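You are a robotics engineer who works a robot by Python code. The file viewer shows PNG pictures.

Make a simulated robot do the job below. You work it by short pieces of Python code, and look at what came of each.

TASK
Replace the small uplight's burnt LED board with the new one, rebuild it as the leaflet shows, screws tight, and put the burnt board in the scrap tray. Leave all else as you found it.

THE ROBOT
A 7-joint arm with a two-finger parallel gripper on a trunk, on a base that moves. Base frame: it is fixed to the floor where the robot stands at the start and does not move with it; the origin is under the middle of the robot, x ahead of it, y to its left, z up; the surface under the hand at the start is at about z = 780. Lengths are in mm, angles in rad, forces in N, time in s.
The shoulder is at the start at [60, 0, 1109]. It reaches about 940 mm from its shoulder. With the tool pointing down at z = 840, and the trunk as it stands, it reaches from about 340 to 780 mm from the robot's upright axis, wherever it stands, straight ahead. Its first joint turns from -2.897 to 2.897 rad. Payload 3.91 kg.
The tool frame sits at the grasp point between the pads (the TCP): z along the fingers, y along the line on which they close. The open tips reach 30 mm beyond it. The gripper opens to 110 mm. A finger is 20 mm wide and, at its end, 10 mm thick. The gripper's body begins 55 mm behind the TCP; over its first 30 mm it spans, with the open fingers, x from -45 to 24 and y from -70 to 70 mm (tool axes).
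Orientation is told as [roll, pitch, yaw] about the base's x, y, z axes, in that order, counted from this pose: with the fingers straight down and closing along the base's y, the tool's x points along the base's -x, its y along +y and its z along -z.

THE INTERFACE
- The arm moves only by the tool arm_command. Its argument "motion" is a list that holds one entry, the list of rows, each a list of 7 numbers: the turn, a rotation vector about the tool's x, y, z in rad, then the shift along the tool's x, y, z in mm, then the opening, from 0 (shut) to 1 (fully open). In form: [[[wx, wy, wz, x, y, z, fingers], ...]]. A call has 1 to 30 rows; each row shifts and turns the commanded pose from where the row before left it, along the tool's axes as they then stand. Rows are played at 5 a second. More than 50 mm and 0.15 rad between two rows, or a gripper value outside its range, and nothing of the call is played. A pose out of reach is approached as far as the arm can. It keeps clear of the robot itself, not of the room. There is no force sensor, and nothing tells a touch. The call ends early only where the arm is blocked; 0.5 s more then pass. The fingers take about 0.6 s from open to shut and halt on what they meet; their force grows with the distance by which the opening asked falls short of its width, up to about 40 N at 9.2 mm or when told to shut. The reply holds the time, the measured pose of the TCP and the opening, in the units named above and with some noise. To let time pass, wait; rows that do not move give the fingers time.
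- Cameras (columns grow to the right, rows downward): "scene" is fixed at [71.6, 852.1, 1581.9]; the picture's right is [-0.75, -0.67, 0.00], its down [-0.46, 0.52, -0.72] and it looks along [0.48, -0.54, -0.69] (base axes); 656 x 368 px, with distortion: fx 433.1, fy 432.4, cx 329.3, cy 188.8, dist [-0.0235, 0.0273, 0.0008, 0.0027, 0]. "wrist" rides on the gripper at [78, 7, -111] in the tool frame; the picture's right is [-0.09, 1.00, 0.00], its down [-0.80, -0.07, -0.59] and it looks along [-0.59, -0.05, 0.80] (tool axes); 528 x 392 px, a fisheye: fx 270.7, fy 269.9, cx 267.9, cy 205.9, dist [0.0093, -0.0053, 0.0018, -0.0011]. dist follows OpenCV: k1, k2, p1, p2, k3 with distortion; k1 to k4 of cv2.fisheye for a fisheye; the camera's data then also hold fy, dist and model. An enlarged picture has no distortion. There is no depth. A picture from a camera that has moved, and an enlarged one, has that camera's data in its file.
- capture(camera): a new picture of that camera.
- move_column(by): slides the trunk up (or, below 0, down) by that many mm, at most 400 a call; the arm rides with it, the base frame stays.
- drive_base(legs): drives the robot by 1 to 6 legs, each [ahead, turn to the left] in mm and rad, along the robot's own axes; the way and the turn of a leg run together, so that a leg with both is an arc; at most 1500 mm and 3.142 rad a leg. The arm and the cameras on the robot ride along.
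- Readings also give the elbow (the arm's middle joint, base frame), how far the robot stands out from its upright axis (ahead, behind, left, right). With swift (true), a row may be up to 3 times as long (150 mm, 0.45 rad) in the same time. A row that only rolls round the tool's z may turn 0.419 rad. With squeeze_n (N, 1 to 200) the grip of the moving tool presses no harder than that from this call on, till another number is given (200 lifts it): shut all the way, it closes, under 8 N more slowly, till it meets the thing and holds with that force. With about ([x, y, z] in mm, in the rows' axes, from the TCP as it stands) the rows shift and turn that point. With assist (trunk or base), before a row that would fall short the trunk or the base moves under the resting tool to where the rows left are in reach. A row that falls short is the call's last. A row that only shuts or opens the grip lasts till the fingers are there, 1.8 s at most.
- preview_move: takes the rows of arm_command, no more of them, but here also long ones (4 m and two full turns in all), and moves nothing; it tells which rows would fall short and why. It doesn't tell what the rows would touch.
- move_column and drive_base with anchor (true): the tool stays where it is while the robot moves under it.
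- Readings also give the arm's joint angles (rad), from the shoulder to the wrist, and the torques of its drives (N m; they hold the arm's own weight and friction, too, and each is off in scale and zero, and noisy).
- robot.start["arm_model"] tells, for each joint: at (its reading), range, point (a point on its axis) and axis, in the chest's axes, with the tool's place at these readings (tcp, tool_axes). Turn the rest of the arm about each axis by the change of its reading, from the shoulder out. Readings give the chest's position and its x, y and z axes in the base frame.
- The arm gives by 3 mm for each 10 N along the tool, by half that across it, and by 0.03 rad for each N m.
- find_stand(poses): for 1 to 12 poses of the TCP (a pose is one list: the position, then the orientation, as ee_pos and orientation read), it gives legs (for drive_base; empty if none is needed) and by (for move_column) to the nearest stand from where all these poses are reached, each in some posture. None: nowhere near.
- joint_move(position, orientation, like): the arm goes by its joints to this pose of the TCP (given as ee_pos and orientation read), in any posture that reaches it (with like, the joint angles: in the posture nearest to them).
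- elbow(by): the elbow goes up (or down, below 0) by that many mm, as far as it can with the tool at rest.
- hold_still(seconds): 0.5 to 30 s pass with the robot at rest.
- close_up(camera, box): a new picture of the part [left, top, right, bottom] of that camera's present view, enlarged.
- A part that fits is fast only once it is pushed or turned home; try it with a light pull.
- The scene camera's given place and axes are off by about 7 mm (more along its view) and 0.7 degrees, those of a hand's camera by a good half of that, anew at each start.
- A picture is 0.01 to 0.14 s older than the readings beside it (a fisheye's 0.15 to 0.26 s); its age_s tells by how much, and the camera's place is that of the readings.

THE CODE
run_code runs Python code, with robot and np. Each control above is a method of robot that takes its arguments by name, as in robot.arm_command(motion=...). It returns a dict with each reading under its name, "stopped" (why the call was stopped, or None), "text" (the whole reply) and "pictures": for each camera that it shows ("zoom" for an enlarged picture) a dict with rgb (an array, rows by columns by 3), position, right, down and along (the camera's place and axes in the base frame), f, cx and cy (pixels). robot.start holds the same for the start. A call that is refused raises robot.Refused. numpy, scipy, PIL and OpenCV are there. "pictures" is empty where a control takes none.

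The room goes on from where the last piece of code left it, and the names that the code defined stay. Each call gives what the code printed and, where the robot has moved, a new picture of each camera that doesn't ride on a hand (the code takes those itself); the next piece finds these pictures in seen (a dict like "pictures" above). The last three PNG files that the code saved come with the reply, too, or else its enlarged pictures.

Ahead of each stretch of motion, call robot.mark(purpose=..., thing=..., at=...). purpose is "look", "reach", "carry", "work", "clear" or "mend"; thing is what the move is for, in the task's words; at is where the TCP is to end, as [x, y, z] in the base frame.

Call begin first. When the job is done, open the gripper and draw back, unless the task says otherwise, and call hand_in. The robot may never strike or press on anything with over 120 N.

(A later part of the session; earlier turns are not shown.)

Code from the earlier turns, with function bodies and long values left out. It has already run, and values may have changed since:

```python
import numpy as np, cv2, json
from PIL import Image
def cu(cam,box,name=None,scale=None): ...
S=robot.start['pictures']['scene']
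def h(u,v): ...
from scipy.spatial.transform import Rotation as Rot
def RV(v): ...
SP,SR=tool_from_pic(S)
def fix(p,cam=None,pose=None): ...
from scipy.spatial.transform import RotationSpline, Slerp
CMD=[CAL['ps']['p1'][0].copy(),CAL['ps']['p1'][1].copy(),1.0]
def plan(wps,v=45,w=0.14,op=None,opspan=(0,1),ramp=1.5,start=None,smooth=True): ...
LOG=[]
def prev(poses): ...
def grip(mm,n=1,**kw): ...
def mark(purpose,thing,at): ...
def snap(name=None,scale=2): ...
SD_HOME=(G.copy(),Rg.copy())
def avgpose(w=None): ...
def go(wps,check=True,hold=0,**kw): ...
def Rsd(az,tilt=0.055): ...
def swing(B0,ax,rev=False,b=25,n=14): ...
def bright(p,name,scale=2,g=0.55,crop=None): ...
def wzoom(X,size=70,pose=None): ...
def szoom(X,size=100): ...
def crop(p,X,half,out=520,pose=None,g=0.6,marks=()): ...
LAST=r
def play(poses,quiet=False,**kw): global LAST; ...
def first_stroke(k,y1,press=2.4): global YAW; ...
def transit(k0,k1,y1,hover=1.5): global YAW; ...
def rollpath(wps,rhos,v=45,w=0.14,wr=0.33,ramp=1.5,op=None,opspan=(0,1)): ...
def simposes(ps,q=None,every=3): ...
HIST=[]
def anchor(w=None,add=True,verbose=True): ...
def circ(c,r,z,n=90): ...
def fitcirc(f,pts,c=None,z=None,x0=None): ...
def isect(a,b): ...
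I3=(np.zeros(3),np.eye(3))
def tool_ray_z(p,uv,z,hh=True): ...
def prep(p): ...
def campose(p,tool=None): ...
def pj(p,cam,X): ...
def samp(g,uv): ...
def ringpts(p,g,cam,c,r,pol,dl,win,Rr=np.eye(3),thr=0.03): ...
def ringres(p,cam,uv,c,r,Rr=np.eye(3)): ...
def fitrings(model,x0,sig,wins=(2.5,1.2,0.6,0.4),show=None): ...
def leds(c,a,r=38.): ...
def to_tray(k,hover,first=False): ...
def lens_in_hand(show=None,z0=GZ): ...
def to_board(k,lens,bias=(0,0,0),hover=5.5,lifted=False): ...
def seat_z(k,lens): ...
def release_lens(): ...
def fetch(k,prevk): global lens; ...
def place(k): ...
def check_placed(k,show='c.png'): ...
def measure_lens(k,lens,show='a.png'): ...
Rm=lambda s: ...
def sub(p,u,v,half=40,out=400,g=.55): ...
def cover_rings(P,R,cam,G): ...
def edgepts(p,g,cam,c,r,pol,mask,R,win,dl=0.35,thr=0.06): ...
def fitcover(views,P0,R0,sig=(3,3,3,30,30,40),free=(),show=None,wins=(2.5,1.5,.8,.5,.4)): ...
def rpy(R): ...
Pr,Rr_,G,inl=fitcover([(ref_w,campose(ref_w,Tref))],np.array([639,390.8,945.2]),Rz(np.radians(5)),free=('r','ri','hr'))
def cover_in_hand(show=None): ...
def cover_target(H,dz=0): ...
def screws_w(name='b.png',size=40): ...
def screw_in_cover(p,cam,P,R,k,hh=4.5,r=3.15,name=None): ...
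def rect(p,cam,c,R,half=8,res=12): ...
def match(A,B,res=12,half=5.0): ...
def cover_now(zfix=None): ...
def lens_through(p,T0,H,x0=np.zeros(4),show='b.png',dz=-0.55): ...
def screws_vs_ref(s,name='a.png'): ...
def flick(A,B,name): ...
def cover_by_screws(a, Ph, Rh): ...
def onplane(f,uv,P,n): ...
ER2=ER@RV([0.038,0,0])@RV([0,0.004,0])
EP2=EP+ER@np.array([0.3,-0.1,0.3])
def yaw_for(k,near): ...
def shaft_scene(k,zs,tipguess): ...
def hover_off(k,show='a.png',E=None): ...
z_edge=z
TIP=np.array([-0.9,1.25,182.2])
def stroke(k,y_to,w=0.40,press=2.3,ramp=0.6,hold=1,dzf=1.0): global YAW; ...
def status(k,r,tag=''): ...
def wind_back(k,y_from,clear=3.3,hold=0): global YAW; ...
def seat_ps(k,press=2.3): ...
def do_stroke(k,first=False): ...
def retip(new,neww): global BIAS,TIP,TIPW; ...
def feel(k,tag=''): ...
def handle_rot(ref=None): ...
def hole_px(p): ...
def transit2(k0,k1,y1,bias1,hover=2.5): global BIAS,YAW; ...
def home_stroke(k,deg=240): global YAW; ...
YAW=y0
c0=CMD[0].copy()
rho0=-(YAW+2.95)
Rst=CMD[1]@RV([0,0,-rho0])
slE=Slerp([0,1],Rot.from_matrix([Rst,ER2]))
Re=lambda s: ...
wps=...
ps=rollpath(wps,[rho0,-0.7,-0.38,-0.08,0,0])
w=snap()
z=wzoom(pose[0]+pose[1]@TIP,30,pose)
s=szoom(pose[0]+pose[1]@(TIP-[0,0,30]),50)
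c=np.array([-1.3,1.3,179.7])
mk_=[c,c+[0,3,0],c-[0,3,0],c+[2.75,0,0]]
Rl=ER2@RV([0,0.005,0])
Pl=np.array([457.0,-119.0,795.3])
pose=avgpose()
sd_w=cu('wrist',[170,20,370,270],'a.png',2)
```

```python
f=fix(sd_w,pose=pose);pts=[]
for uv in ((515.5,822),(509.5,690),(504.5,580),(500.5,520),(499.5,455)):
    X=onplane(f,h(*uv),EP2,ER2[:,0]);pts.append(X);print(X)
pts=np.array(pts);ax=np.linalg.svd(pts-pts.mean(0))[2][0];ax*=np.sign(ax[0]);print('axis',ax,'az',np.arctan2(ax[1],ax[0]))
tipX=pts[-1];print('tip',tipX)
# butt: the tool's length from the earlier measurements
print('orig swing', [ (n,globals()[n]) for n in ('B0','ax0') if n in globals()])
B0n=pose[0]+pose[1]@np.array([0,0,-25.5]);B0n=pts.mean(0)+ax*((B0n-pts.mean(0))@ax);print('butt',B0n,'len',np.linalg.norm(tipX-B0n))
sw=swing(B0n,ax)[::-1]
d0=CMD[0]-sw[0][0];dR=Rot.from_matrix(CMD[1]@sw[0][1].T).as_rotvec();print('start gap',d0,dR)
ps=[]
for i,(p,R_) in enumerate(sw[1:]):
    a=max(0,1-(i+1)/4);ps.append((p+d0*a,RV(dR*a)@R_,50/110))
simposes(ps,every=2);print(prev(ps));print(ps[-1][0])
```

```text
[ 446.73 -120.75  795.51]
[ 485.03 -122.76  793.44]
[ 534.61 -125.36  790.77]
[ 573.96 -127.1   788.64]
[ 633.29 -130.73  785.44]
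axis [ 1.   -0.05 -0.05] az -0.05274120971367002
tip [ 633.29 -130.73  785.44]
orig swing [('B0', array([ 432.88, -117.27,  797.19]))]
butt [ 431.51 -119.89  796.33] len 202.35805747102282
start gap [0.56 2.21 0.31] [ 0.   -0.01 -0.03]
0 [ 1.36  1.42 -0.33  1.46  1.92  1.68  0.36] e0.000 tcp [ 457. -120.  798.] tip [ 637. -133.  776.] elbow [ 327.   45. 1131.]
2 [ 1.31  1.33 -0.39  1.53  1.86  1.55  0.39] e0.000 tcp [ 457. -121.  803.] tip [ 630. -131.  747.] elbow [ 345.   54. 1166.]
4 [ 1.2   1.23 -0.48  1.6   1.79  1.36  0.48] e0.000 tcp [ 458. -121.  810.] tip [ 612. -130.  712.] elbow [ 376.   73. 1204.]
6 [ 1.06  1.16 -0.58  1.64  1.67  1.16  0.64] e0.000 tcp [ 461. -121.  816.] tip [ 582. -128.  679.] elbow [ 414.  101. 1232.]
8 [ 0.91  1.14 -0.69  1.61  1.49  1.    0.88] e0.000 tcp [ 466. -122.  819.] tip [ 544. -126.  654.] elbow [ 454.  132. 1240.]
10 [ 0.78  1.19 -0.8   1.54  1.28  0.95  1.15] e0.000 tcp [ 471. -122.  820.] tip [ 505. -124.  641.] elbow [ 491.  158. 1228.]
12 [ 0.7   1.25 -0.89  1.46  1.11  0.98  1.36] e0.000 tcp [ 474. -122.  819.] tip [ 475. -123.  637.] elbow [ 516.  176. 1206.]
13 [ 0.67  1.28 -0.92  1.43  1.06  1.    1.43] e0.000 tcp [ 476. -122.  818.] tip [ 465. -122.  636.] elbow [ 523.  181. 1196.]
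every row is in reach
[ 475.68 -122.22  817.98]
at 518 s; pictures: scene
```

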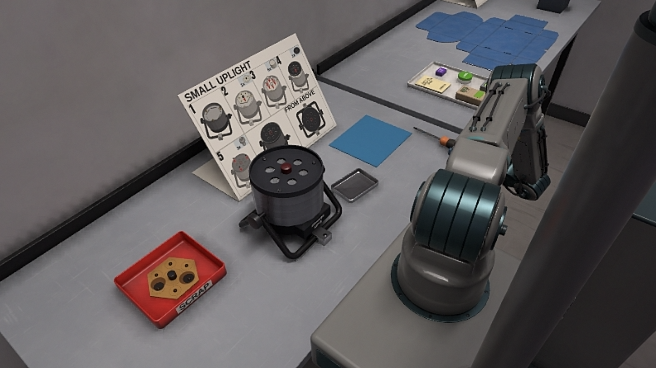

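```python
ps=[(p+np.array([0,0.8,0.5])*min(1,(i+1)/4),R_,o_) for i,(p,R_,o_) in enumerate(ps)]
mark('reach','screwdriver',ps[-1][0])
play(ps+[ps[-1]]*2)
pose=avgpose();a=cu('wrist',[130,30,405,270],'a.png',2)
s=szoom(np.array([540,-128,790.]),90);bright(s,'b.png',2,.7)
```

```text
t 521.0 ee [ 475.1 -123.1  816.3] dP [-0.58 -1.68 -2.18] dR(mrad) [-5.19 -3.6  -1.59] open 49.9 q [ 0.63  1.34 -1.01  1.44  1.17  1.05  1.39] tau [ -0.23 -22.81  -7.75  -2.4    0.01  -0.04  -0.01] elbow [ 537.5  187.6 1179. ] trunk [-554.0, 56.0]
at 521 s; pictures: scene, a.png, b.png
```

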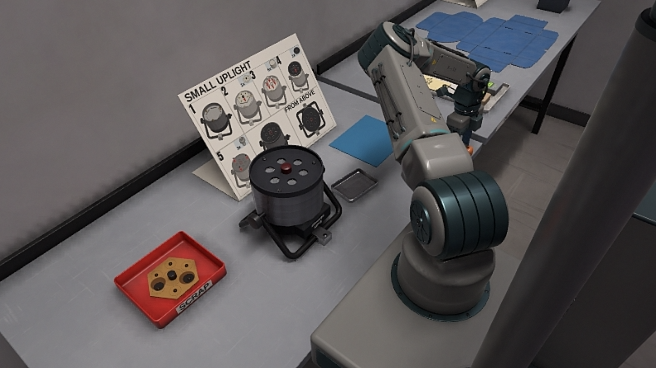

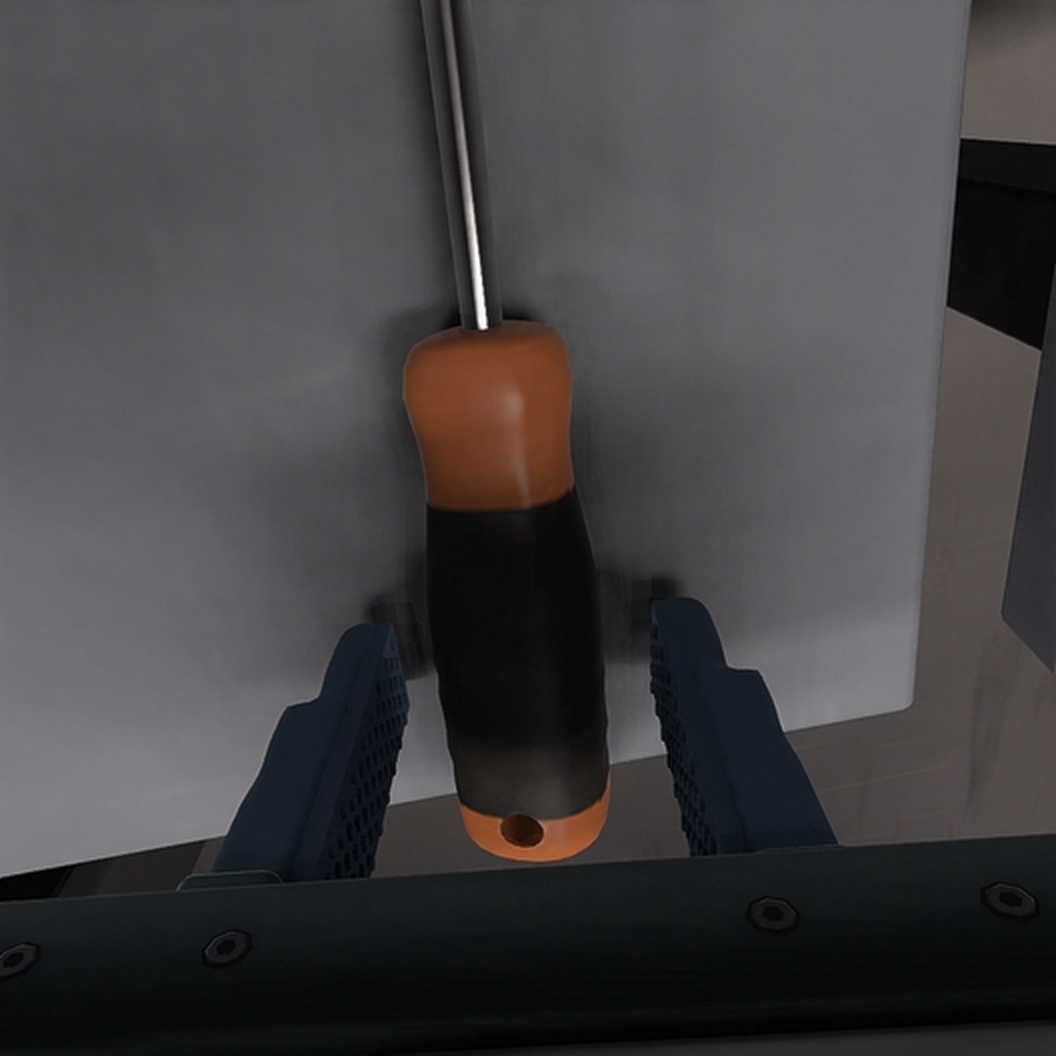

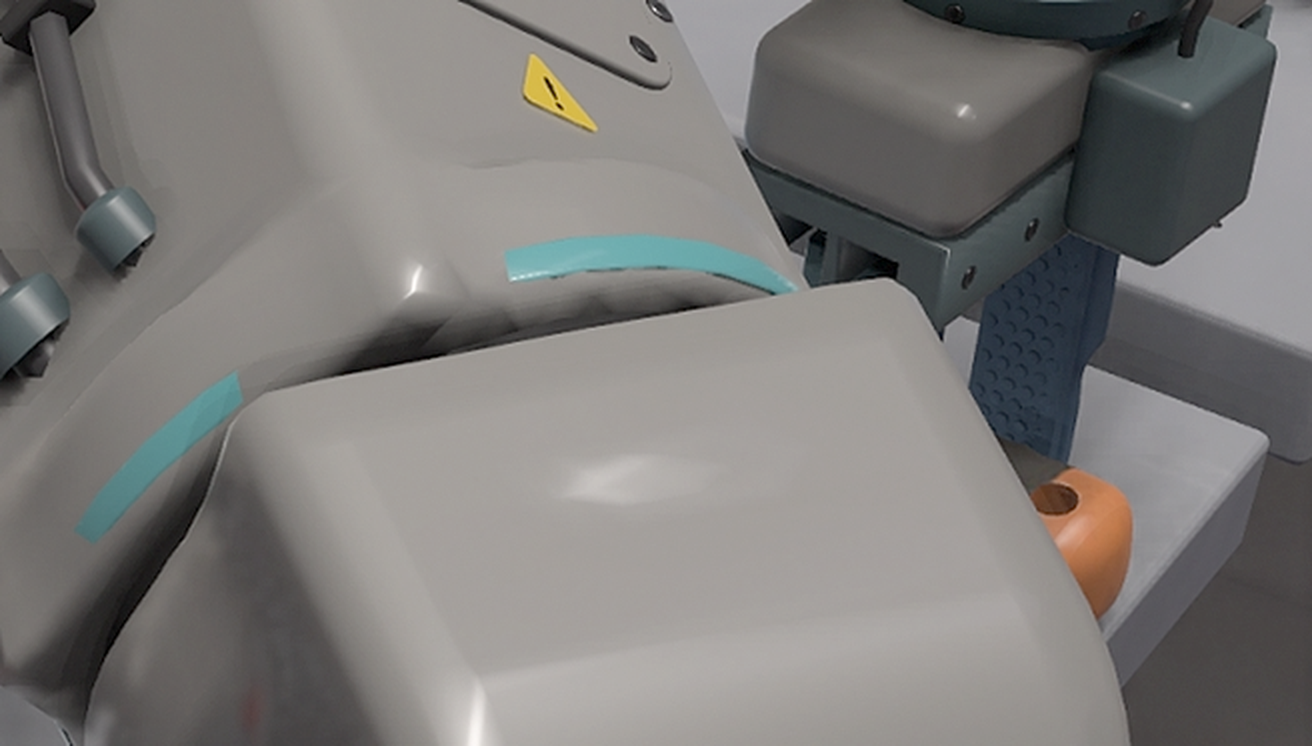

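```python
print(pose[0]-CMD[0])
fI=fix(a,pose=I3)
for uv in ((482,326),(446,0),(517,640),(535,815)): print(onplane(fI,h(*uv),np.array([0,0,22.5]),np.array([0,0,1.])))
c0=CMD[0]+[0,1.2,1.9];mark('reach','screwdriver',c0)
play([(c0,CMD[1],44/110)],quiet=True)
grip(0,squeeze_n=30)
a2=cu('wrist',[130,30,405,270],'a.png',2);pose=avgpose();HIST[:]=[];anchor()
G_,Rg=SD_HOME;Pg=np.array([973.6,566.6,817.8])
Gn=B0n+ax*43;print('axis point in the hand',pose[1].T@(Gn-pose[0]),'first time',Rg.T@(G_-Pg))
c0=CMD[0].copy();zt_=Rg[:,2]
wps=[(c0+[0,0,28],CMD[1]),(np.array([490,20,950.]),Rsd(0.05)),(np.array([570,330,1050.]),Rsd(0.65)),(np.array([750,540,1040.]),Rot.from_matrix([Rsd(1.15),Rg]).mean([3,1]).as_matrix()),(np.array([900,580,960.]),Rg),(Pg-zt_*70,Rg),(Pg-zt_*16,Rg)]
ps=plan(wps,v=45);TIP0=TIP.copy();TIP=np.array([165,0,24.]);print(len(ps));simposes(ps,every=2);TIP=TIP0;print(prev(ps[:30]))
```

```text
[-0.21 -1.79 -1.63]
[60.42 -0.78 22.5 ]
[96.5  -0.69 22.5 ]
[ 7.06 -0.86 22.5 ]
[-36.87  -1.25  22.5 ]
t 522.7 ee [ 474.1 -120.5  817.7] dP [-1.58 -0.28 -2.68] dR(mrad) [ 2.16  3.01 -0.96] open 32.6 q [ 0.63  1.34 -1.01  1.44  1.16  1.06  1.39] tau [  0.14 -23.04  -7.61  -2.64   0.05  -0.08   0.09] elbow [ 537.5  187.6 1179. ] trunk [-554.0, 56.0] 
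anchor [-0.77 -1.78 -2.32  2.06  3.76 -1.19] | residual now [0. 0. 0.] [0. 0. 0.]
axis point in the hand [ 0.92  0.21 24.07] first time [ 0.03 -0.01 24.03]
28
0 [ 0.63  1.31 -1.03  1.44  1.13  1.08  1.4 ] e0.000 tcp [ 475. -122.  835.] tip [ 638. -131.  801.] elbow [ 533.  192. 1190.]
2 [ 0.51  1.15 -1.08  1.62  1.07  1.09  1.34] e0.000 tcp [479. -81. 899.] tip [642. -83. 866.] elbow [ 542.  236. 1247.]
4 [ 0.3   1.   -1.14  1.87  1.02  1.04  1.31] e0.000 tcp [487.  -4. 939.] tip [650.   2. 906.] elbow [ 546.  308. 1300.]
6 [ 0.05  0.86 -1.23  2.06  0.94  1.    1.28] e0.000 tcp [499.  75. 976.] tip [660. 101. 943.] elbow [ 530.  385. 1348.]
8 [-0.25  0.73 -1.35  2.19  0.83  0.97  1.31] e0.000 tcp [ 515.  154. 1009.] tip [671. 204. 976.] elbow [ 492.  462. 1386.]
10 [-0.6   0.66 -1.49  2.26  0.75  0.99  1.4 ] e0.000 tcp [ 536.  235. 1036.] tip [ 683.  307. 1003.] elbow [ 441.  531. 1408.]
12 [-0.89  0.65 -1.55  2.26  0.72  1.03  1.5 ] e0.000 tcp [ 564.  316. 1050.] tip [ 697.  411. 1017.] elbow [ 396.  583. 1411.]
14 [-1.05  0.68 -1.49  2.19  0.75  1.04  1.54] e0.000 tcp [ 604.  394. 1049.] tip [ 717.  513. 1017.] elbow [ 371.  615. 1403.]
16 [-1.07  0.73 -1.37  2.03  0.77  1.07  1.57] e0.000 tcp [ 656.  464. 1047.] tip [ 746.  601. 1016.] elbow [ 373.  636. 1387.]
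18 [-1.    0.81 -1.22  1.8   0.79  1.11  1.54] e0.000 tcp [ 721.  523. 1043.] tip [ 783.  674. 1012.] elbow [ 400.  647. 1362.]
20 [-0.86  0.91 -1.09  1.55  0.83  1.08  1.44] e0.000 tcp [ 798.  559. 1026.] tip [828. 720. 996.] elbow [ 444.  646. 1328.]
22 [-0.72  1.05 -0.98  1.33  0.89  0.99  1.32] e0.000 tcp [871. 577. 983.] tip [875. 741. 952.] elbow [ 493.  636. 1282.]
24 [-0.57  1.22 -0.9   1.06  0.92  0.96  1.29] e0.000 tcp [934. 574. 923.] tip [925. 737. 891.] elbow [ 543.  609. 1218.]
26 [-0.45  1.4  -0.87  0.81  0.94  0.95  1.36] e0.000 tcp [966. 567. 850.] tip [957. 731. 818.] elbow [ 576.  579. 1148.]
27 [-0.43  1.44 -0.86  0.77  0.93  0.94  1.38] e0.000 tcp [969. 567. 833.] tip [960. 730. 802.] elbow [ 580.  573. 1135.]
every row is in reach
at 523 s; pictures: scene, a.png
```

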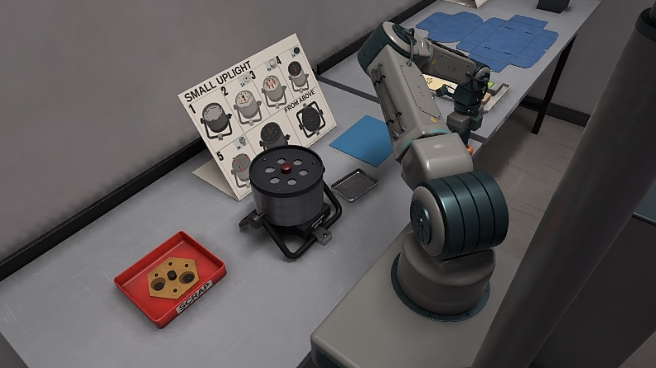

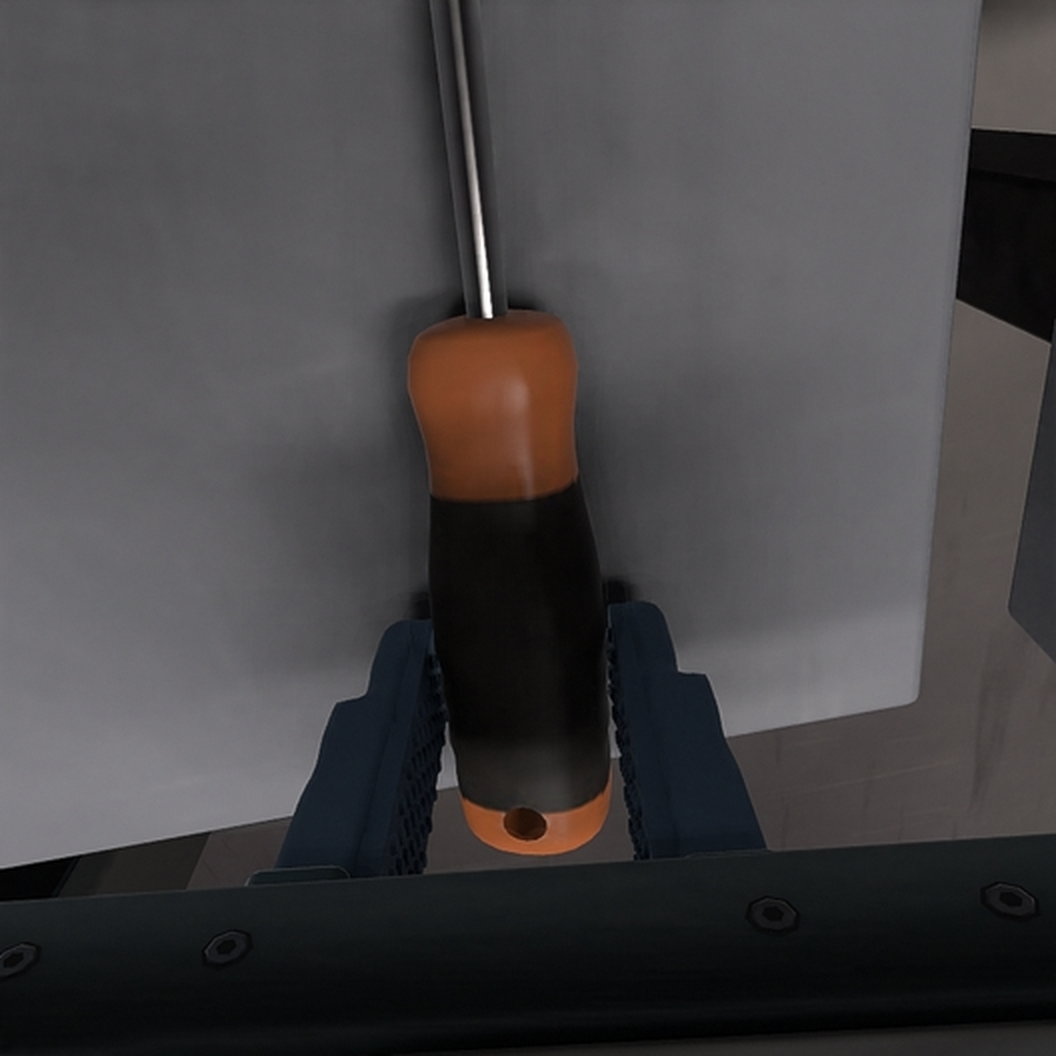

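```python
Ph=Pg+np.array([-6,0,0.])
wps=[(c0+[0,0,28],CMD[1]),(np.array([490,20,950.]),Rsd(0.05)),(np.array([570,330,1050.]),Rsd(0.65)),(np.array([750,545,1040.]),Rot.from_matrix([Rsd(1.15),Rg]).mean([3,1]).as_matrix()),(np.array([895,580,960.]),Rg),(Ph-zt_*70,Rg),(Ph-zt_*24,Rg)]
ps=plan(wps,v=45);t=prev(ps[:30]);print(len(ps),t)
assert 'every row is in reach' in t
mark('carry','screwdriver',Ph)
play(ps+[ps[-1]]*2)
w=snap('a.png');HIST[:]=[];anchor(w)
s=szoom(np.array([975,620,800.]),130);bright(s,'b.png',2,.7)
Image.fromarray(S['rgb']).resize((1312,736),Image.LANCZOS).save('c.png')
```

```text
28 every row is in reach
t 528.9 ee [960.3 568.9 843.8] dP [-1.05  1.68  2.84] dR(mrad) [-1.98 -3.2   3.22] open 32.6 q [-0.5   1.44 -0.98  0.85  1.08  0.97  1.31] tau [ -0.54 -27.44  -6.36  -3.54   0.    -0.28   0.1 ] elbow [ 571.4  592.4 1139. ] trunk [-554.0, 56.0] 
anchor [-0.42  1.94  3.59 -2.86 -2.62  2.62] | residual now [ 0.  0. -0.] [ 0. -0.  0.]
at 529 s; pictures: scene, a.png, b.png, c.png
```

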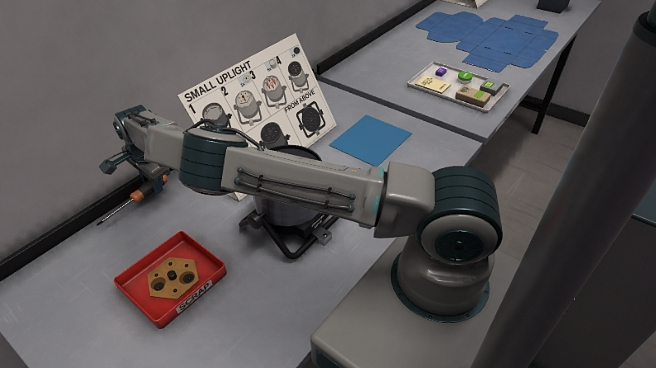

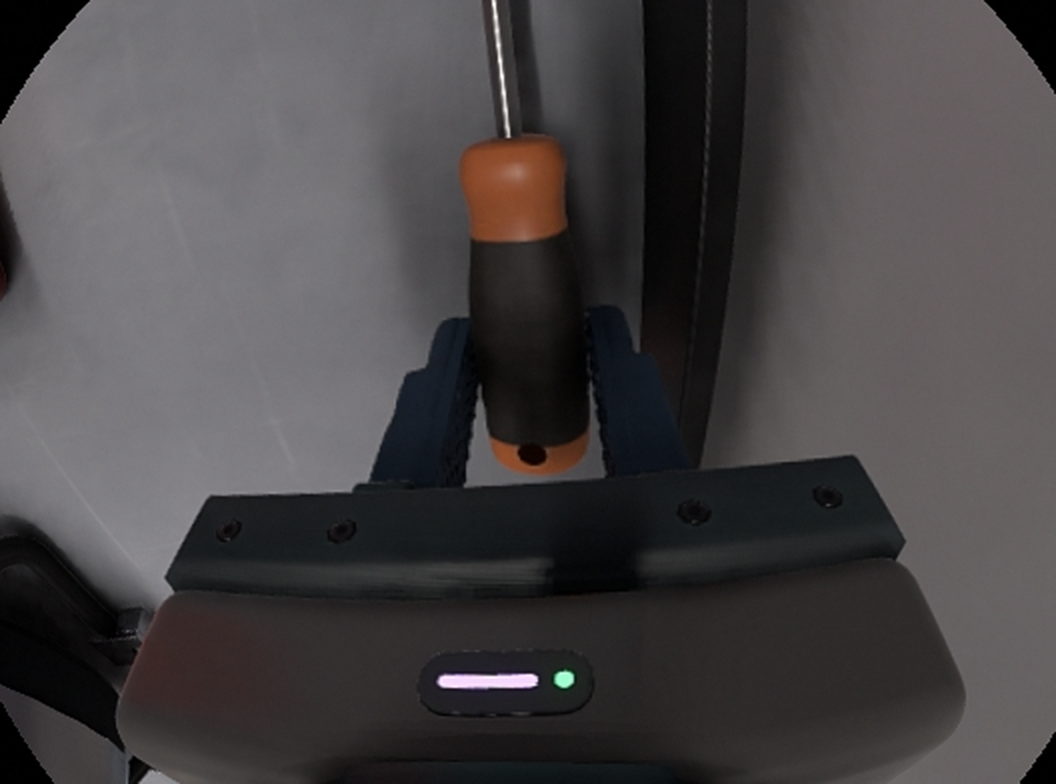

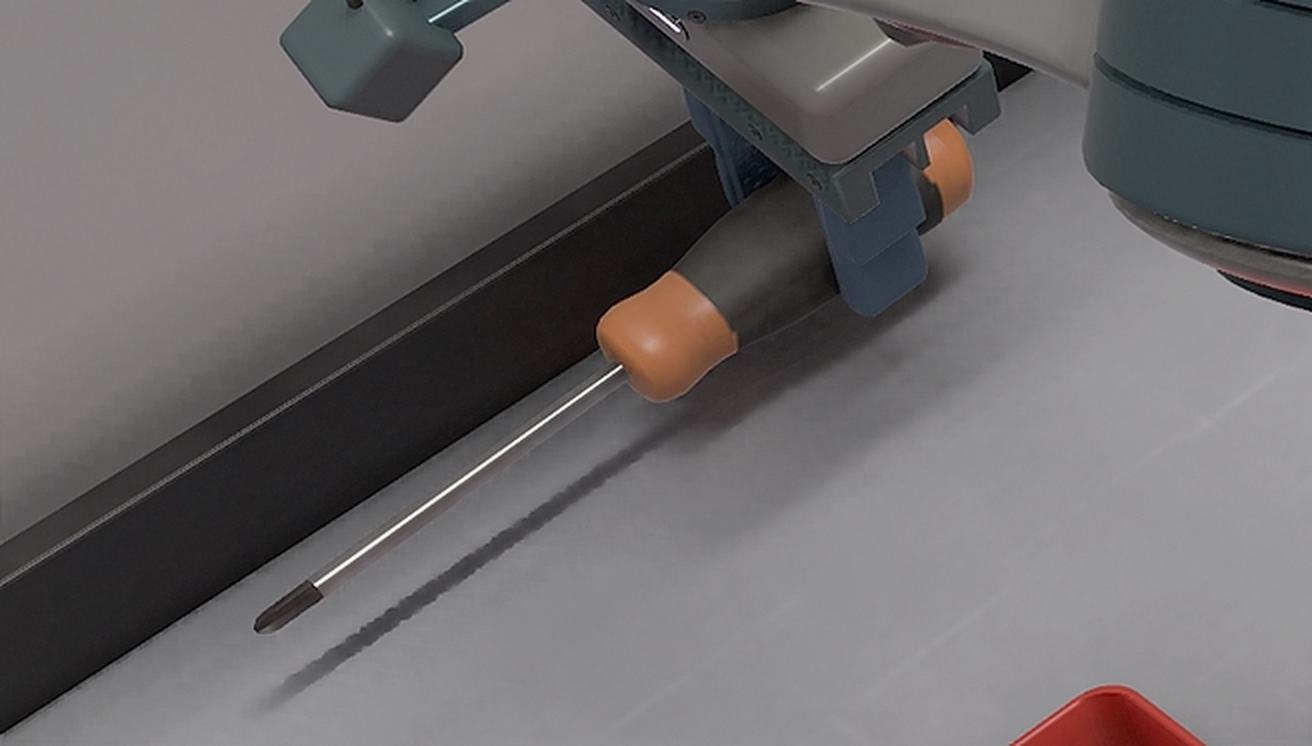

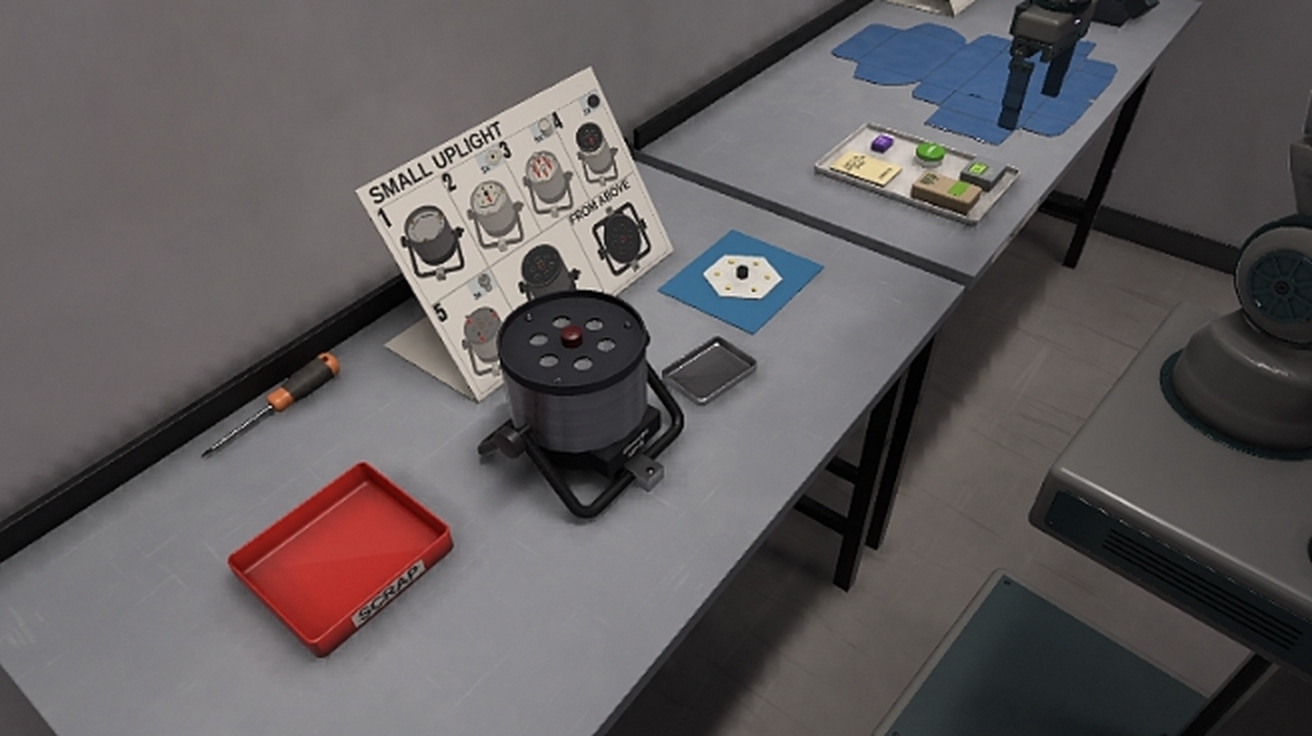

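```python
print(LOG[1][0]['ee_pos'],LOG[2][0]['ee_pos'],LOG[1][0]['joint torques'])
Ph=Pg+np.array([-4,0,0.3])
t0=np.array(LAST['joint torques'])
ps=plan([(Ph-zt_*5,Rg)],v=9,ramp=1);ps+=plan([(Ph,Rg)],v=3,ramp=0,start=ps[-1]);print(prev(ps))
play(ps+[ps[-1]]*2);print('torque change',np.array(LAST['joint torques'])-t0)
s=szoom(np.array([975,620,800.]),130);bright(s,'b.png',2,.7);a3=cu('wrist',[130,30,405,270],'a.png',2)
```

```text
[974.6, 566.2, 817.7] [974.0, 565.0, 816.7] [-0.94, -26.58, -1.38, -6.11, -0.03, -0.34, 0.13]
every row is in reach
t 530.5 ee [969.5 567.7 818.3] dP [-0.1  1.1  0.2] dR(mrad) [-2.17 -1.21  3.12] open 32.6 q [-0.45  1.5  -0.98  0.75  1.07  0.97  1.35] tau [  0.05 -24.88  -4.95  -2.91   0.    -0.63   0.05] elbow [ 574.8  578.8 1112.2] trunk [-554.0, 56.0] 
torque change [ 0.59  2.56  1.41  0.63  0.   -0.35 -0.05]
at 531 s; pictures: scene, b.png, a.png
```

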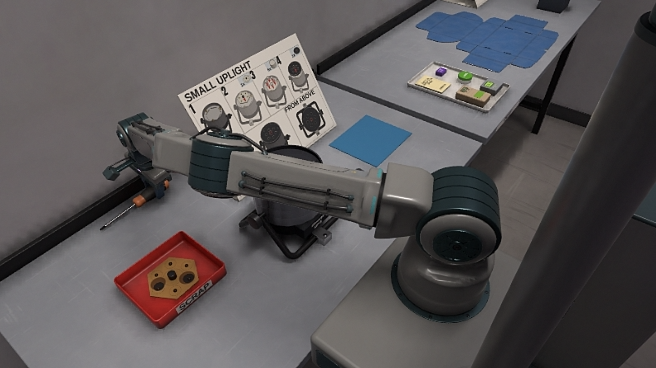

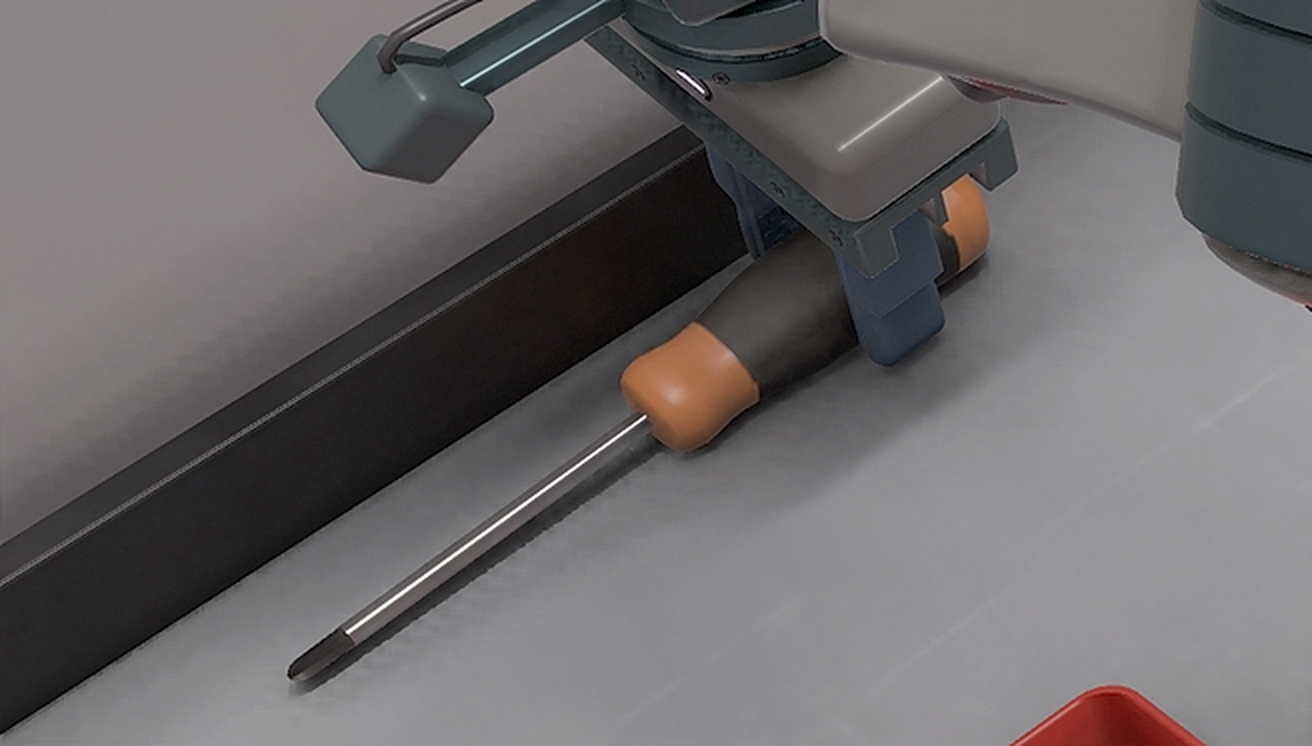

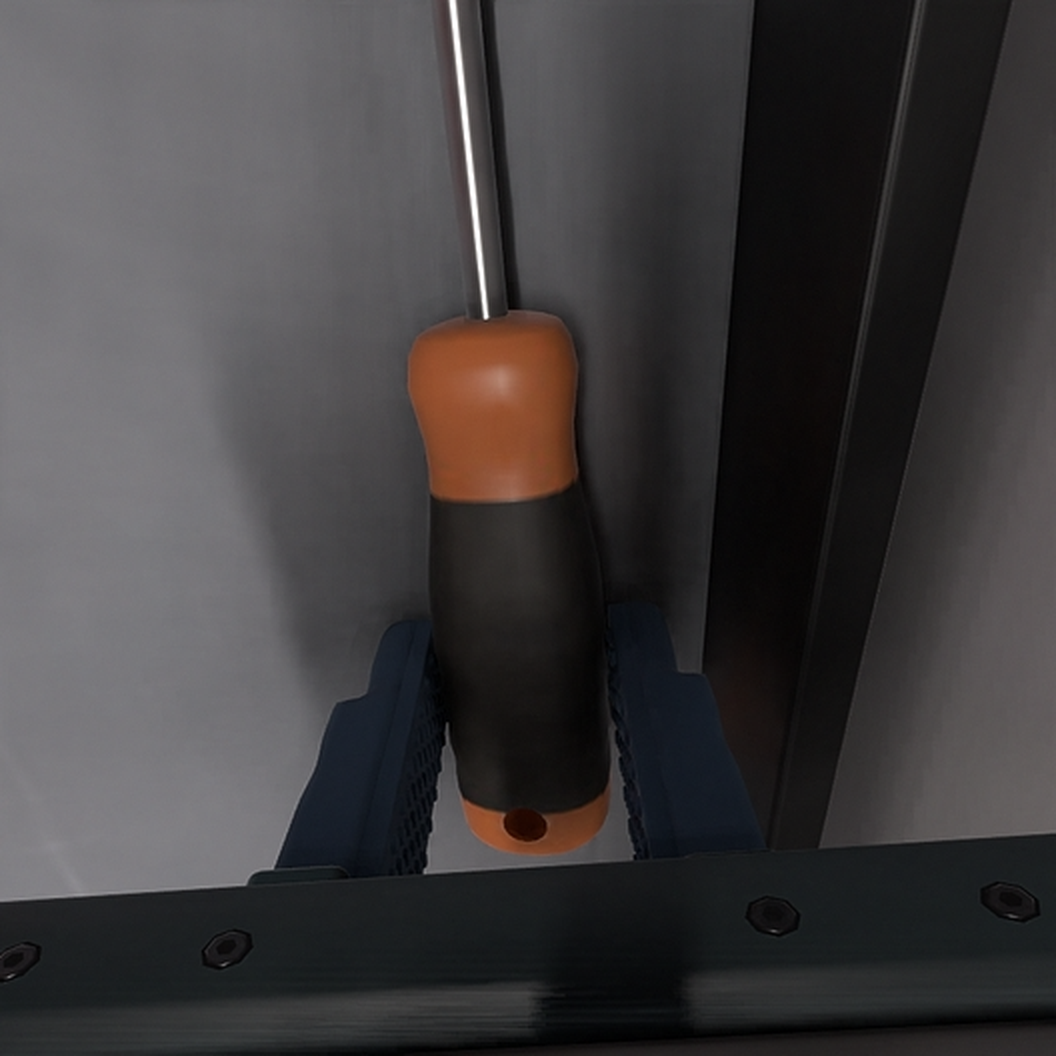

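```python
c0=CMD[0].copy();Pf=np.array([740,600,1080.]);Rf=Rot.from_matrix([Rsd(1.3,0),Rg]).mean([3,1]).as_matrix()
mark('clear','screwdriver',Pf)
ps=[(c0+[0,0,0.5],CMD[1],33/110),(c0+[0,0,1.2],CMD[1],37/110),(c0+[0,0,1.8],CMD[1],42/110),(c0+[0,0,2.0],CMD[1],42/110),(c0-zt_*4,CMD[1],42/110)]
ps+=plan([(c0-zt_*30,Rg),(c0-zt_*75,Rg),(np.array([880,582,985.]),Rg),(Pf,Rf)],v=40,ramp=2,op=80,opspan=(0.45,1),start=ps[-1])
t=prev(ps);print(len(ps),t);assert 'every row is in reach' in t
play(ps+[ps[-1]]*2)
w=snap('a.png')
s=szoom(np.array([975,620,800.]),130);bright(s,'b.png',2,.7)
Sn=robot.capture(camera='scene')['pictures']['scene'];flick(S,Sn,'c.png')
```

```text
17 every row is in reach
t 534.9 ee [ 738.6  598.6 1078.1] dP [-1.4 -1.4 -1.9] dR(mrad) [ 3.83 -6.17 -1.13] open 79.7 q [-1.08  0.87 -1.3   1.64  0.87  1.25  1.46] tau [ -0.09 -17.05  -6.98  -4.91  -0.1    0.04   0.1 ] elbow [ 386.1  672.6 1344.8] trunk [-554.0, 56.0]
at 535 s; pictures: scene, a.png, b.png, c.png
```

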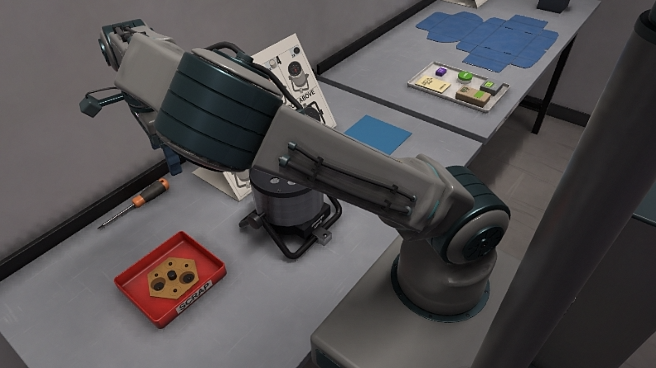

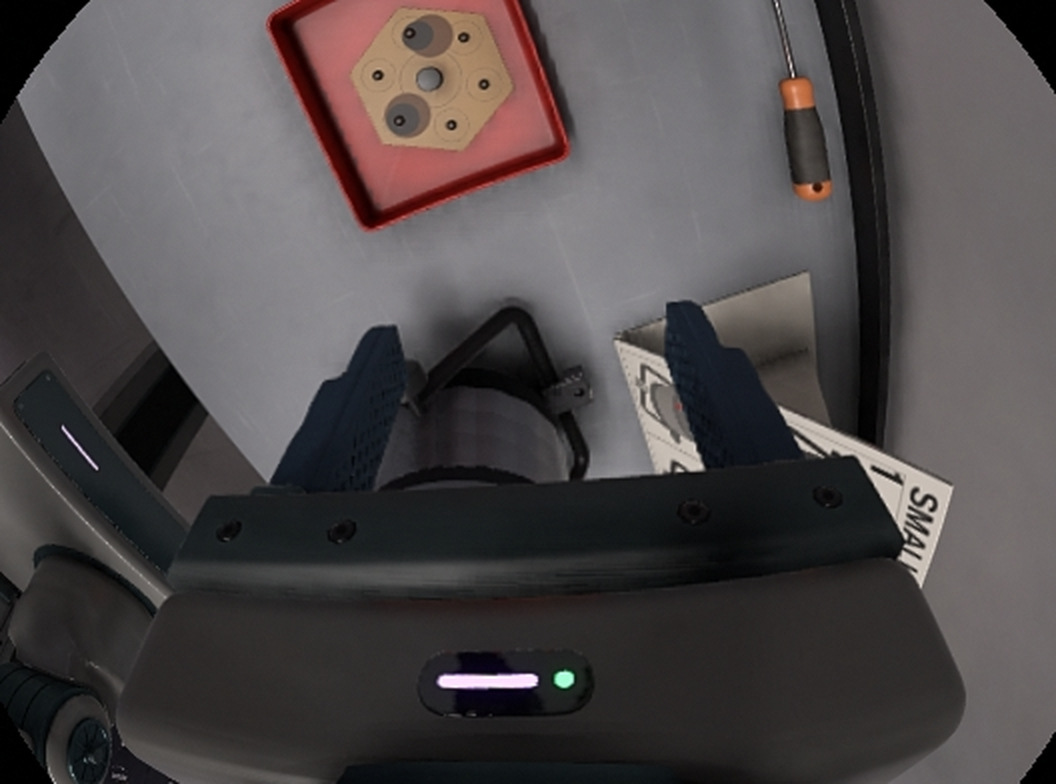

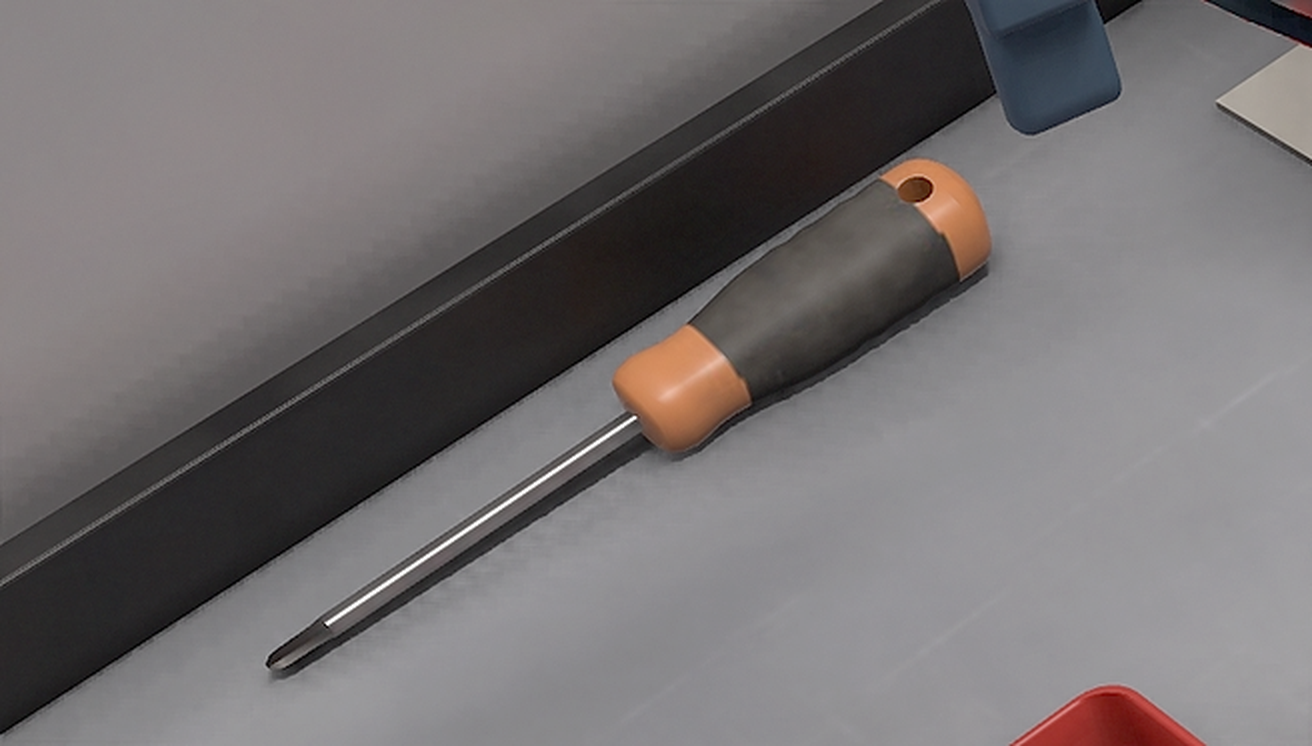

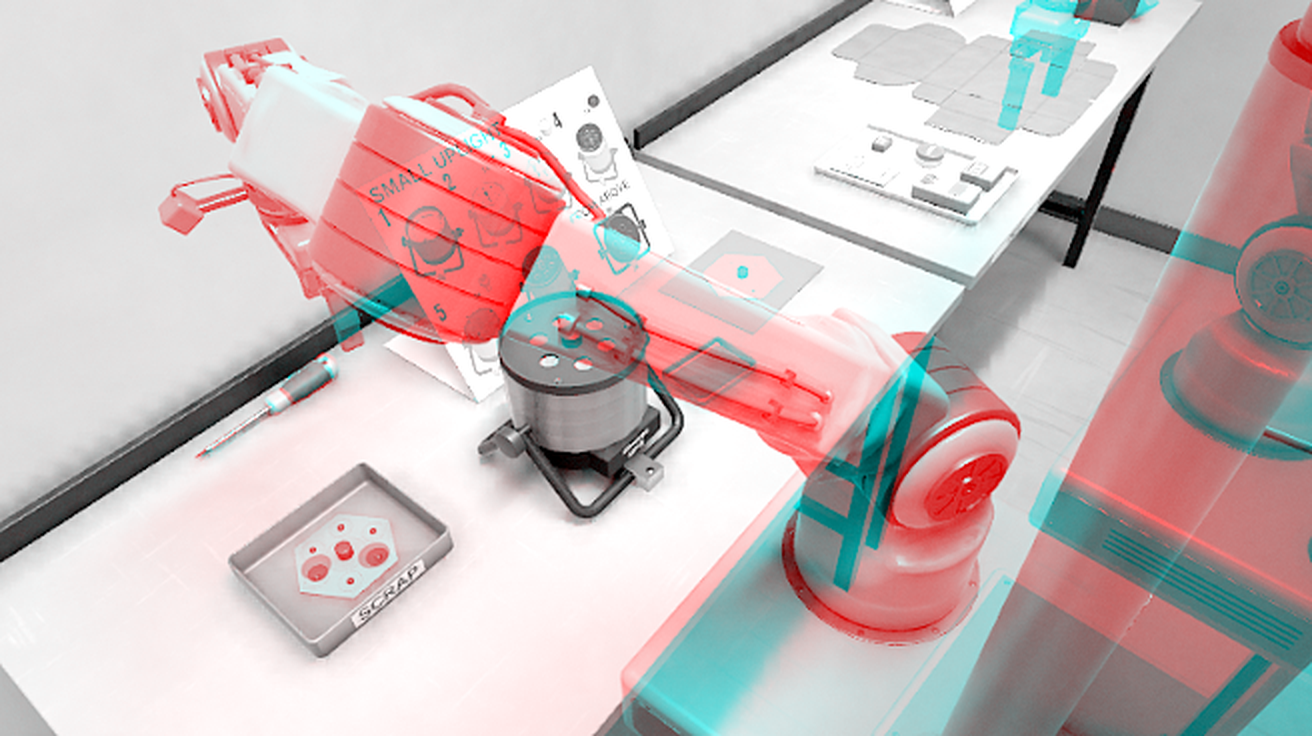

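Request:
hand_in()

```text
Handed in.
```

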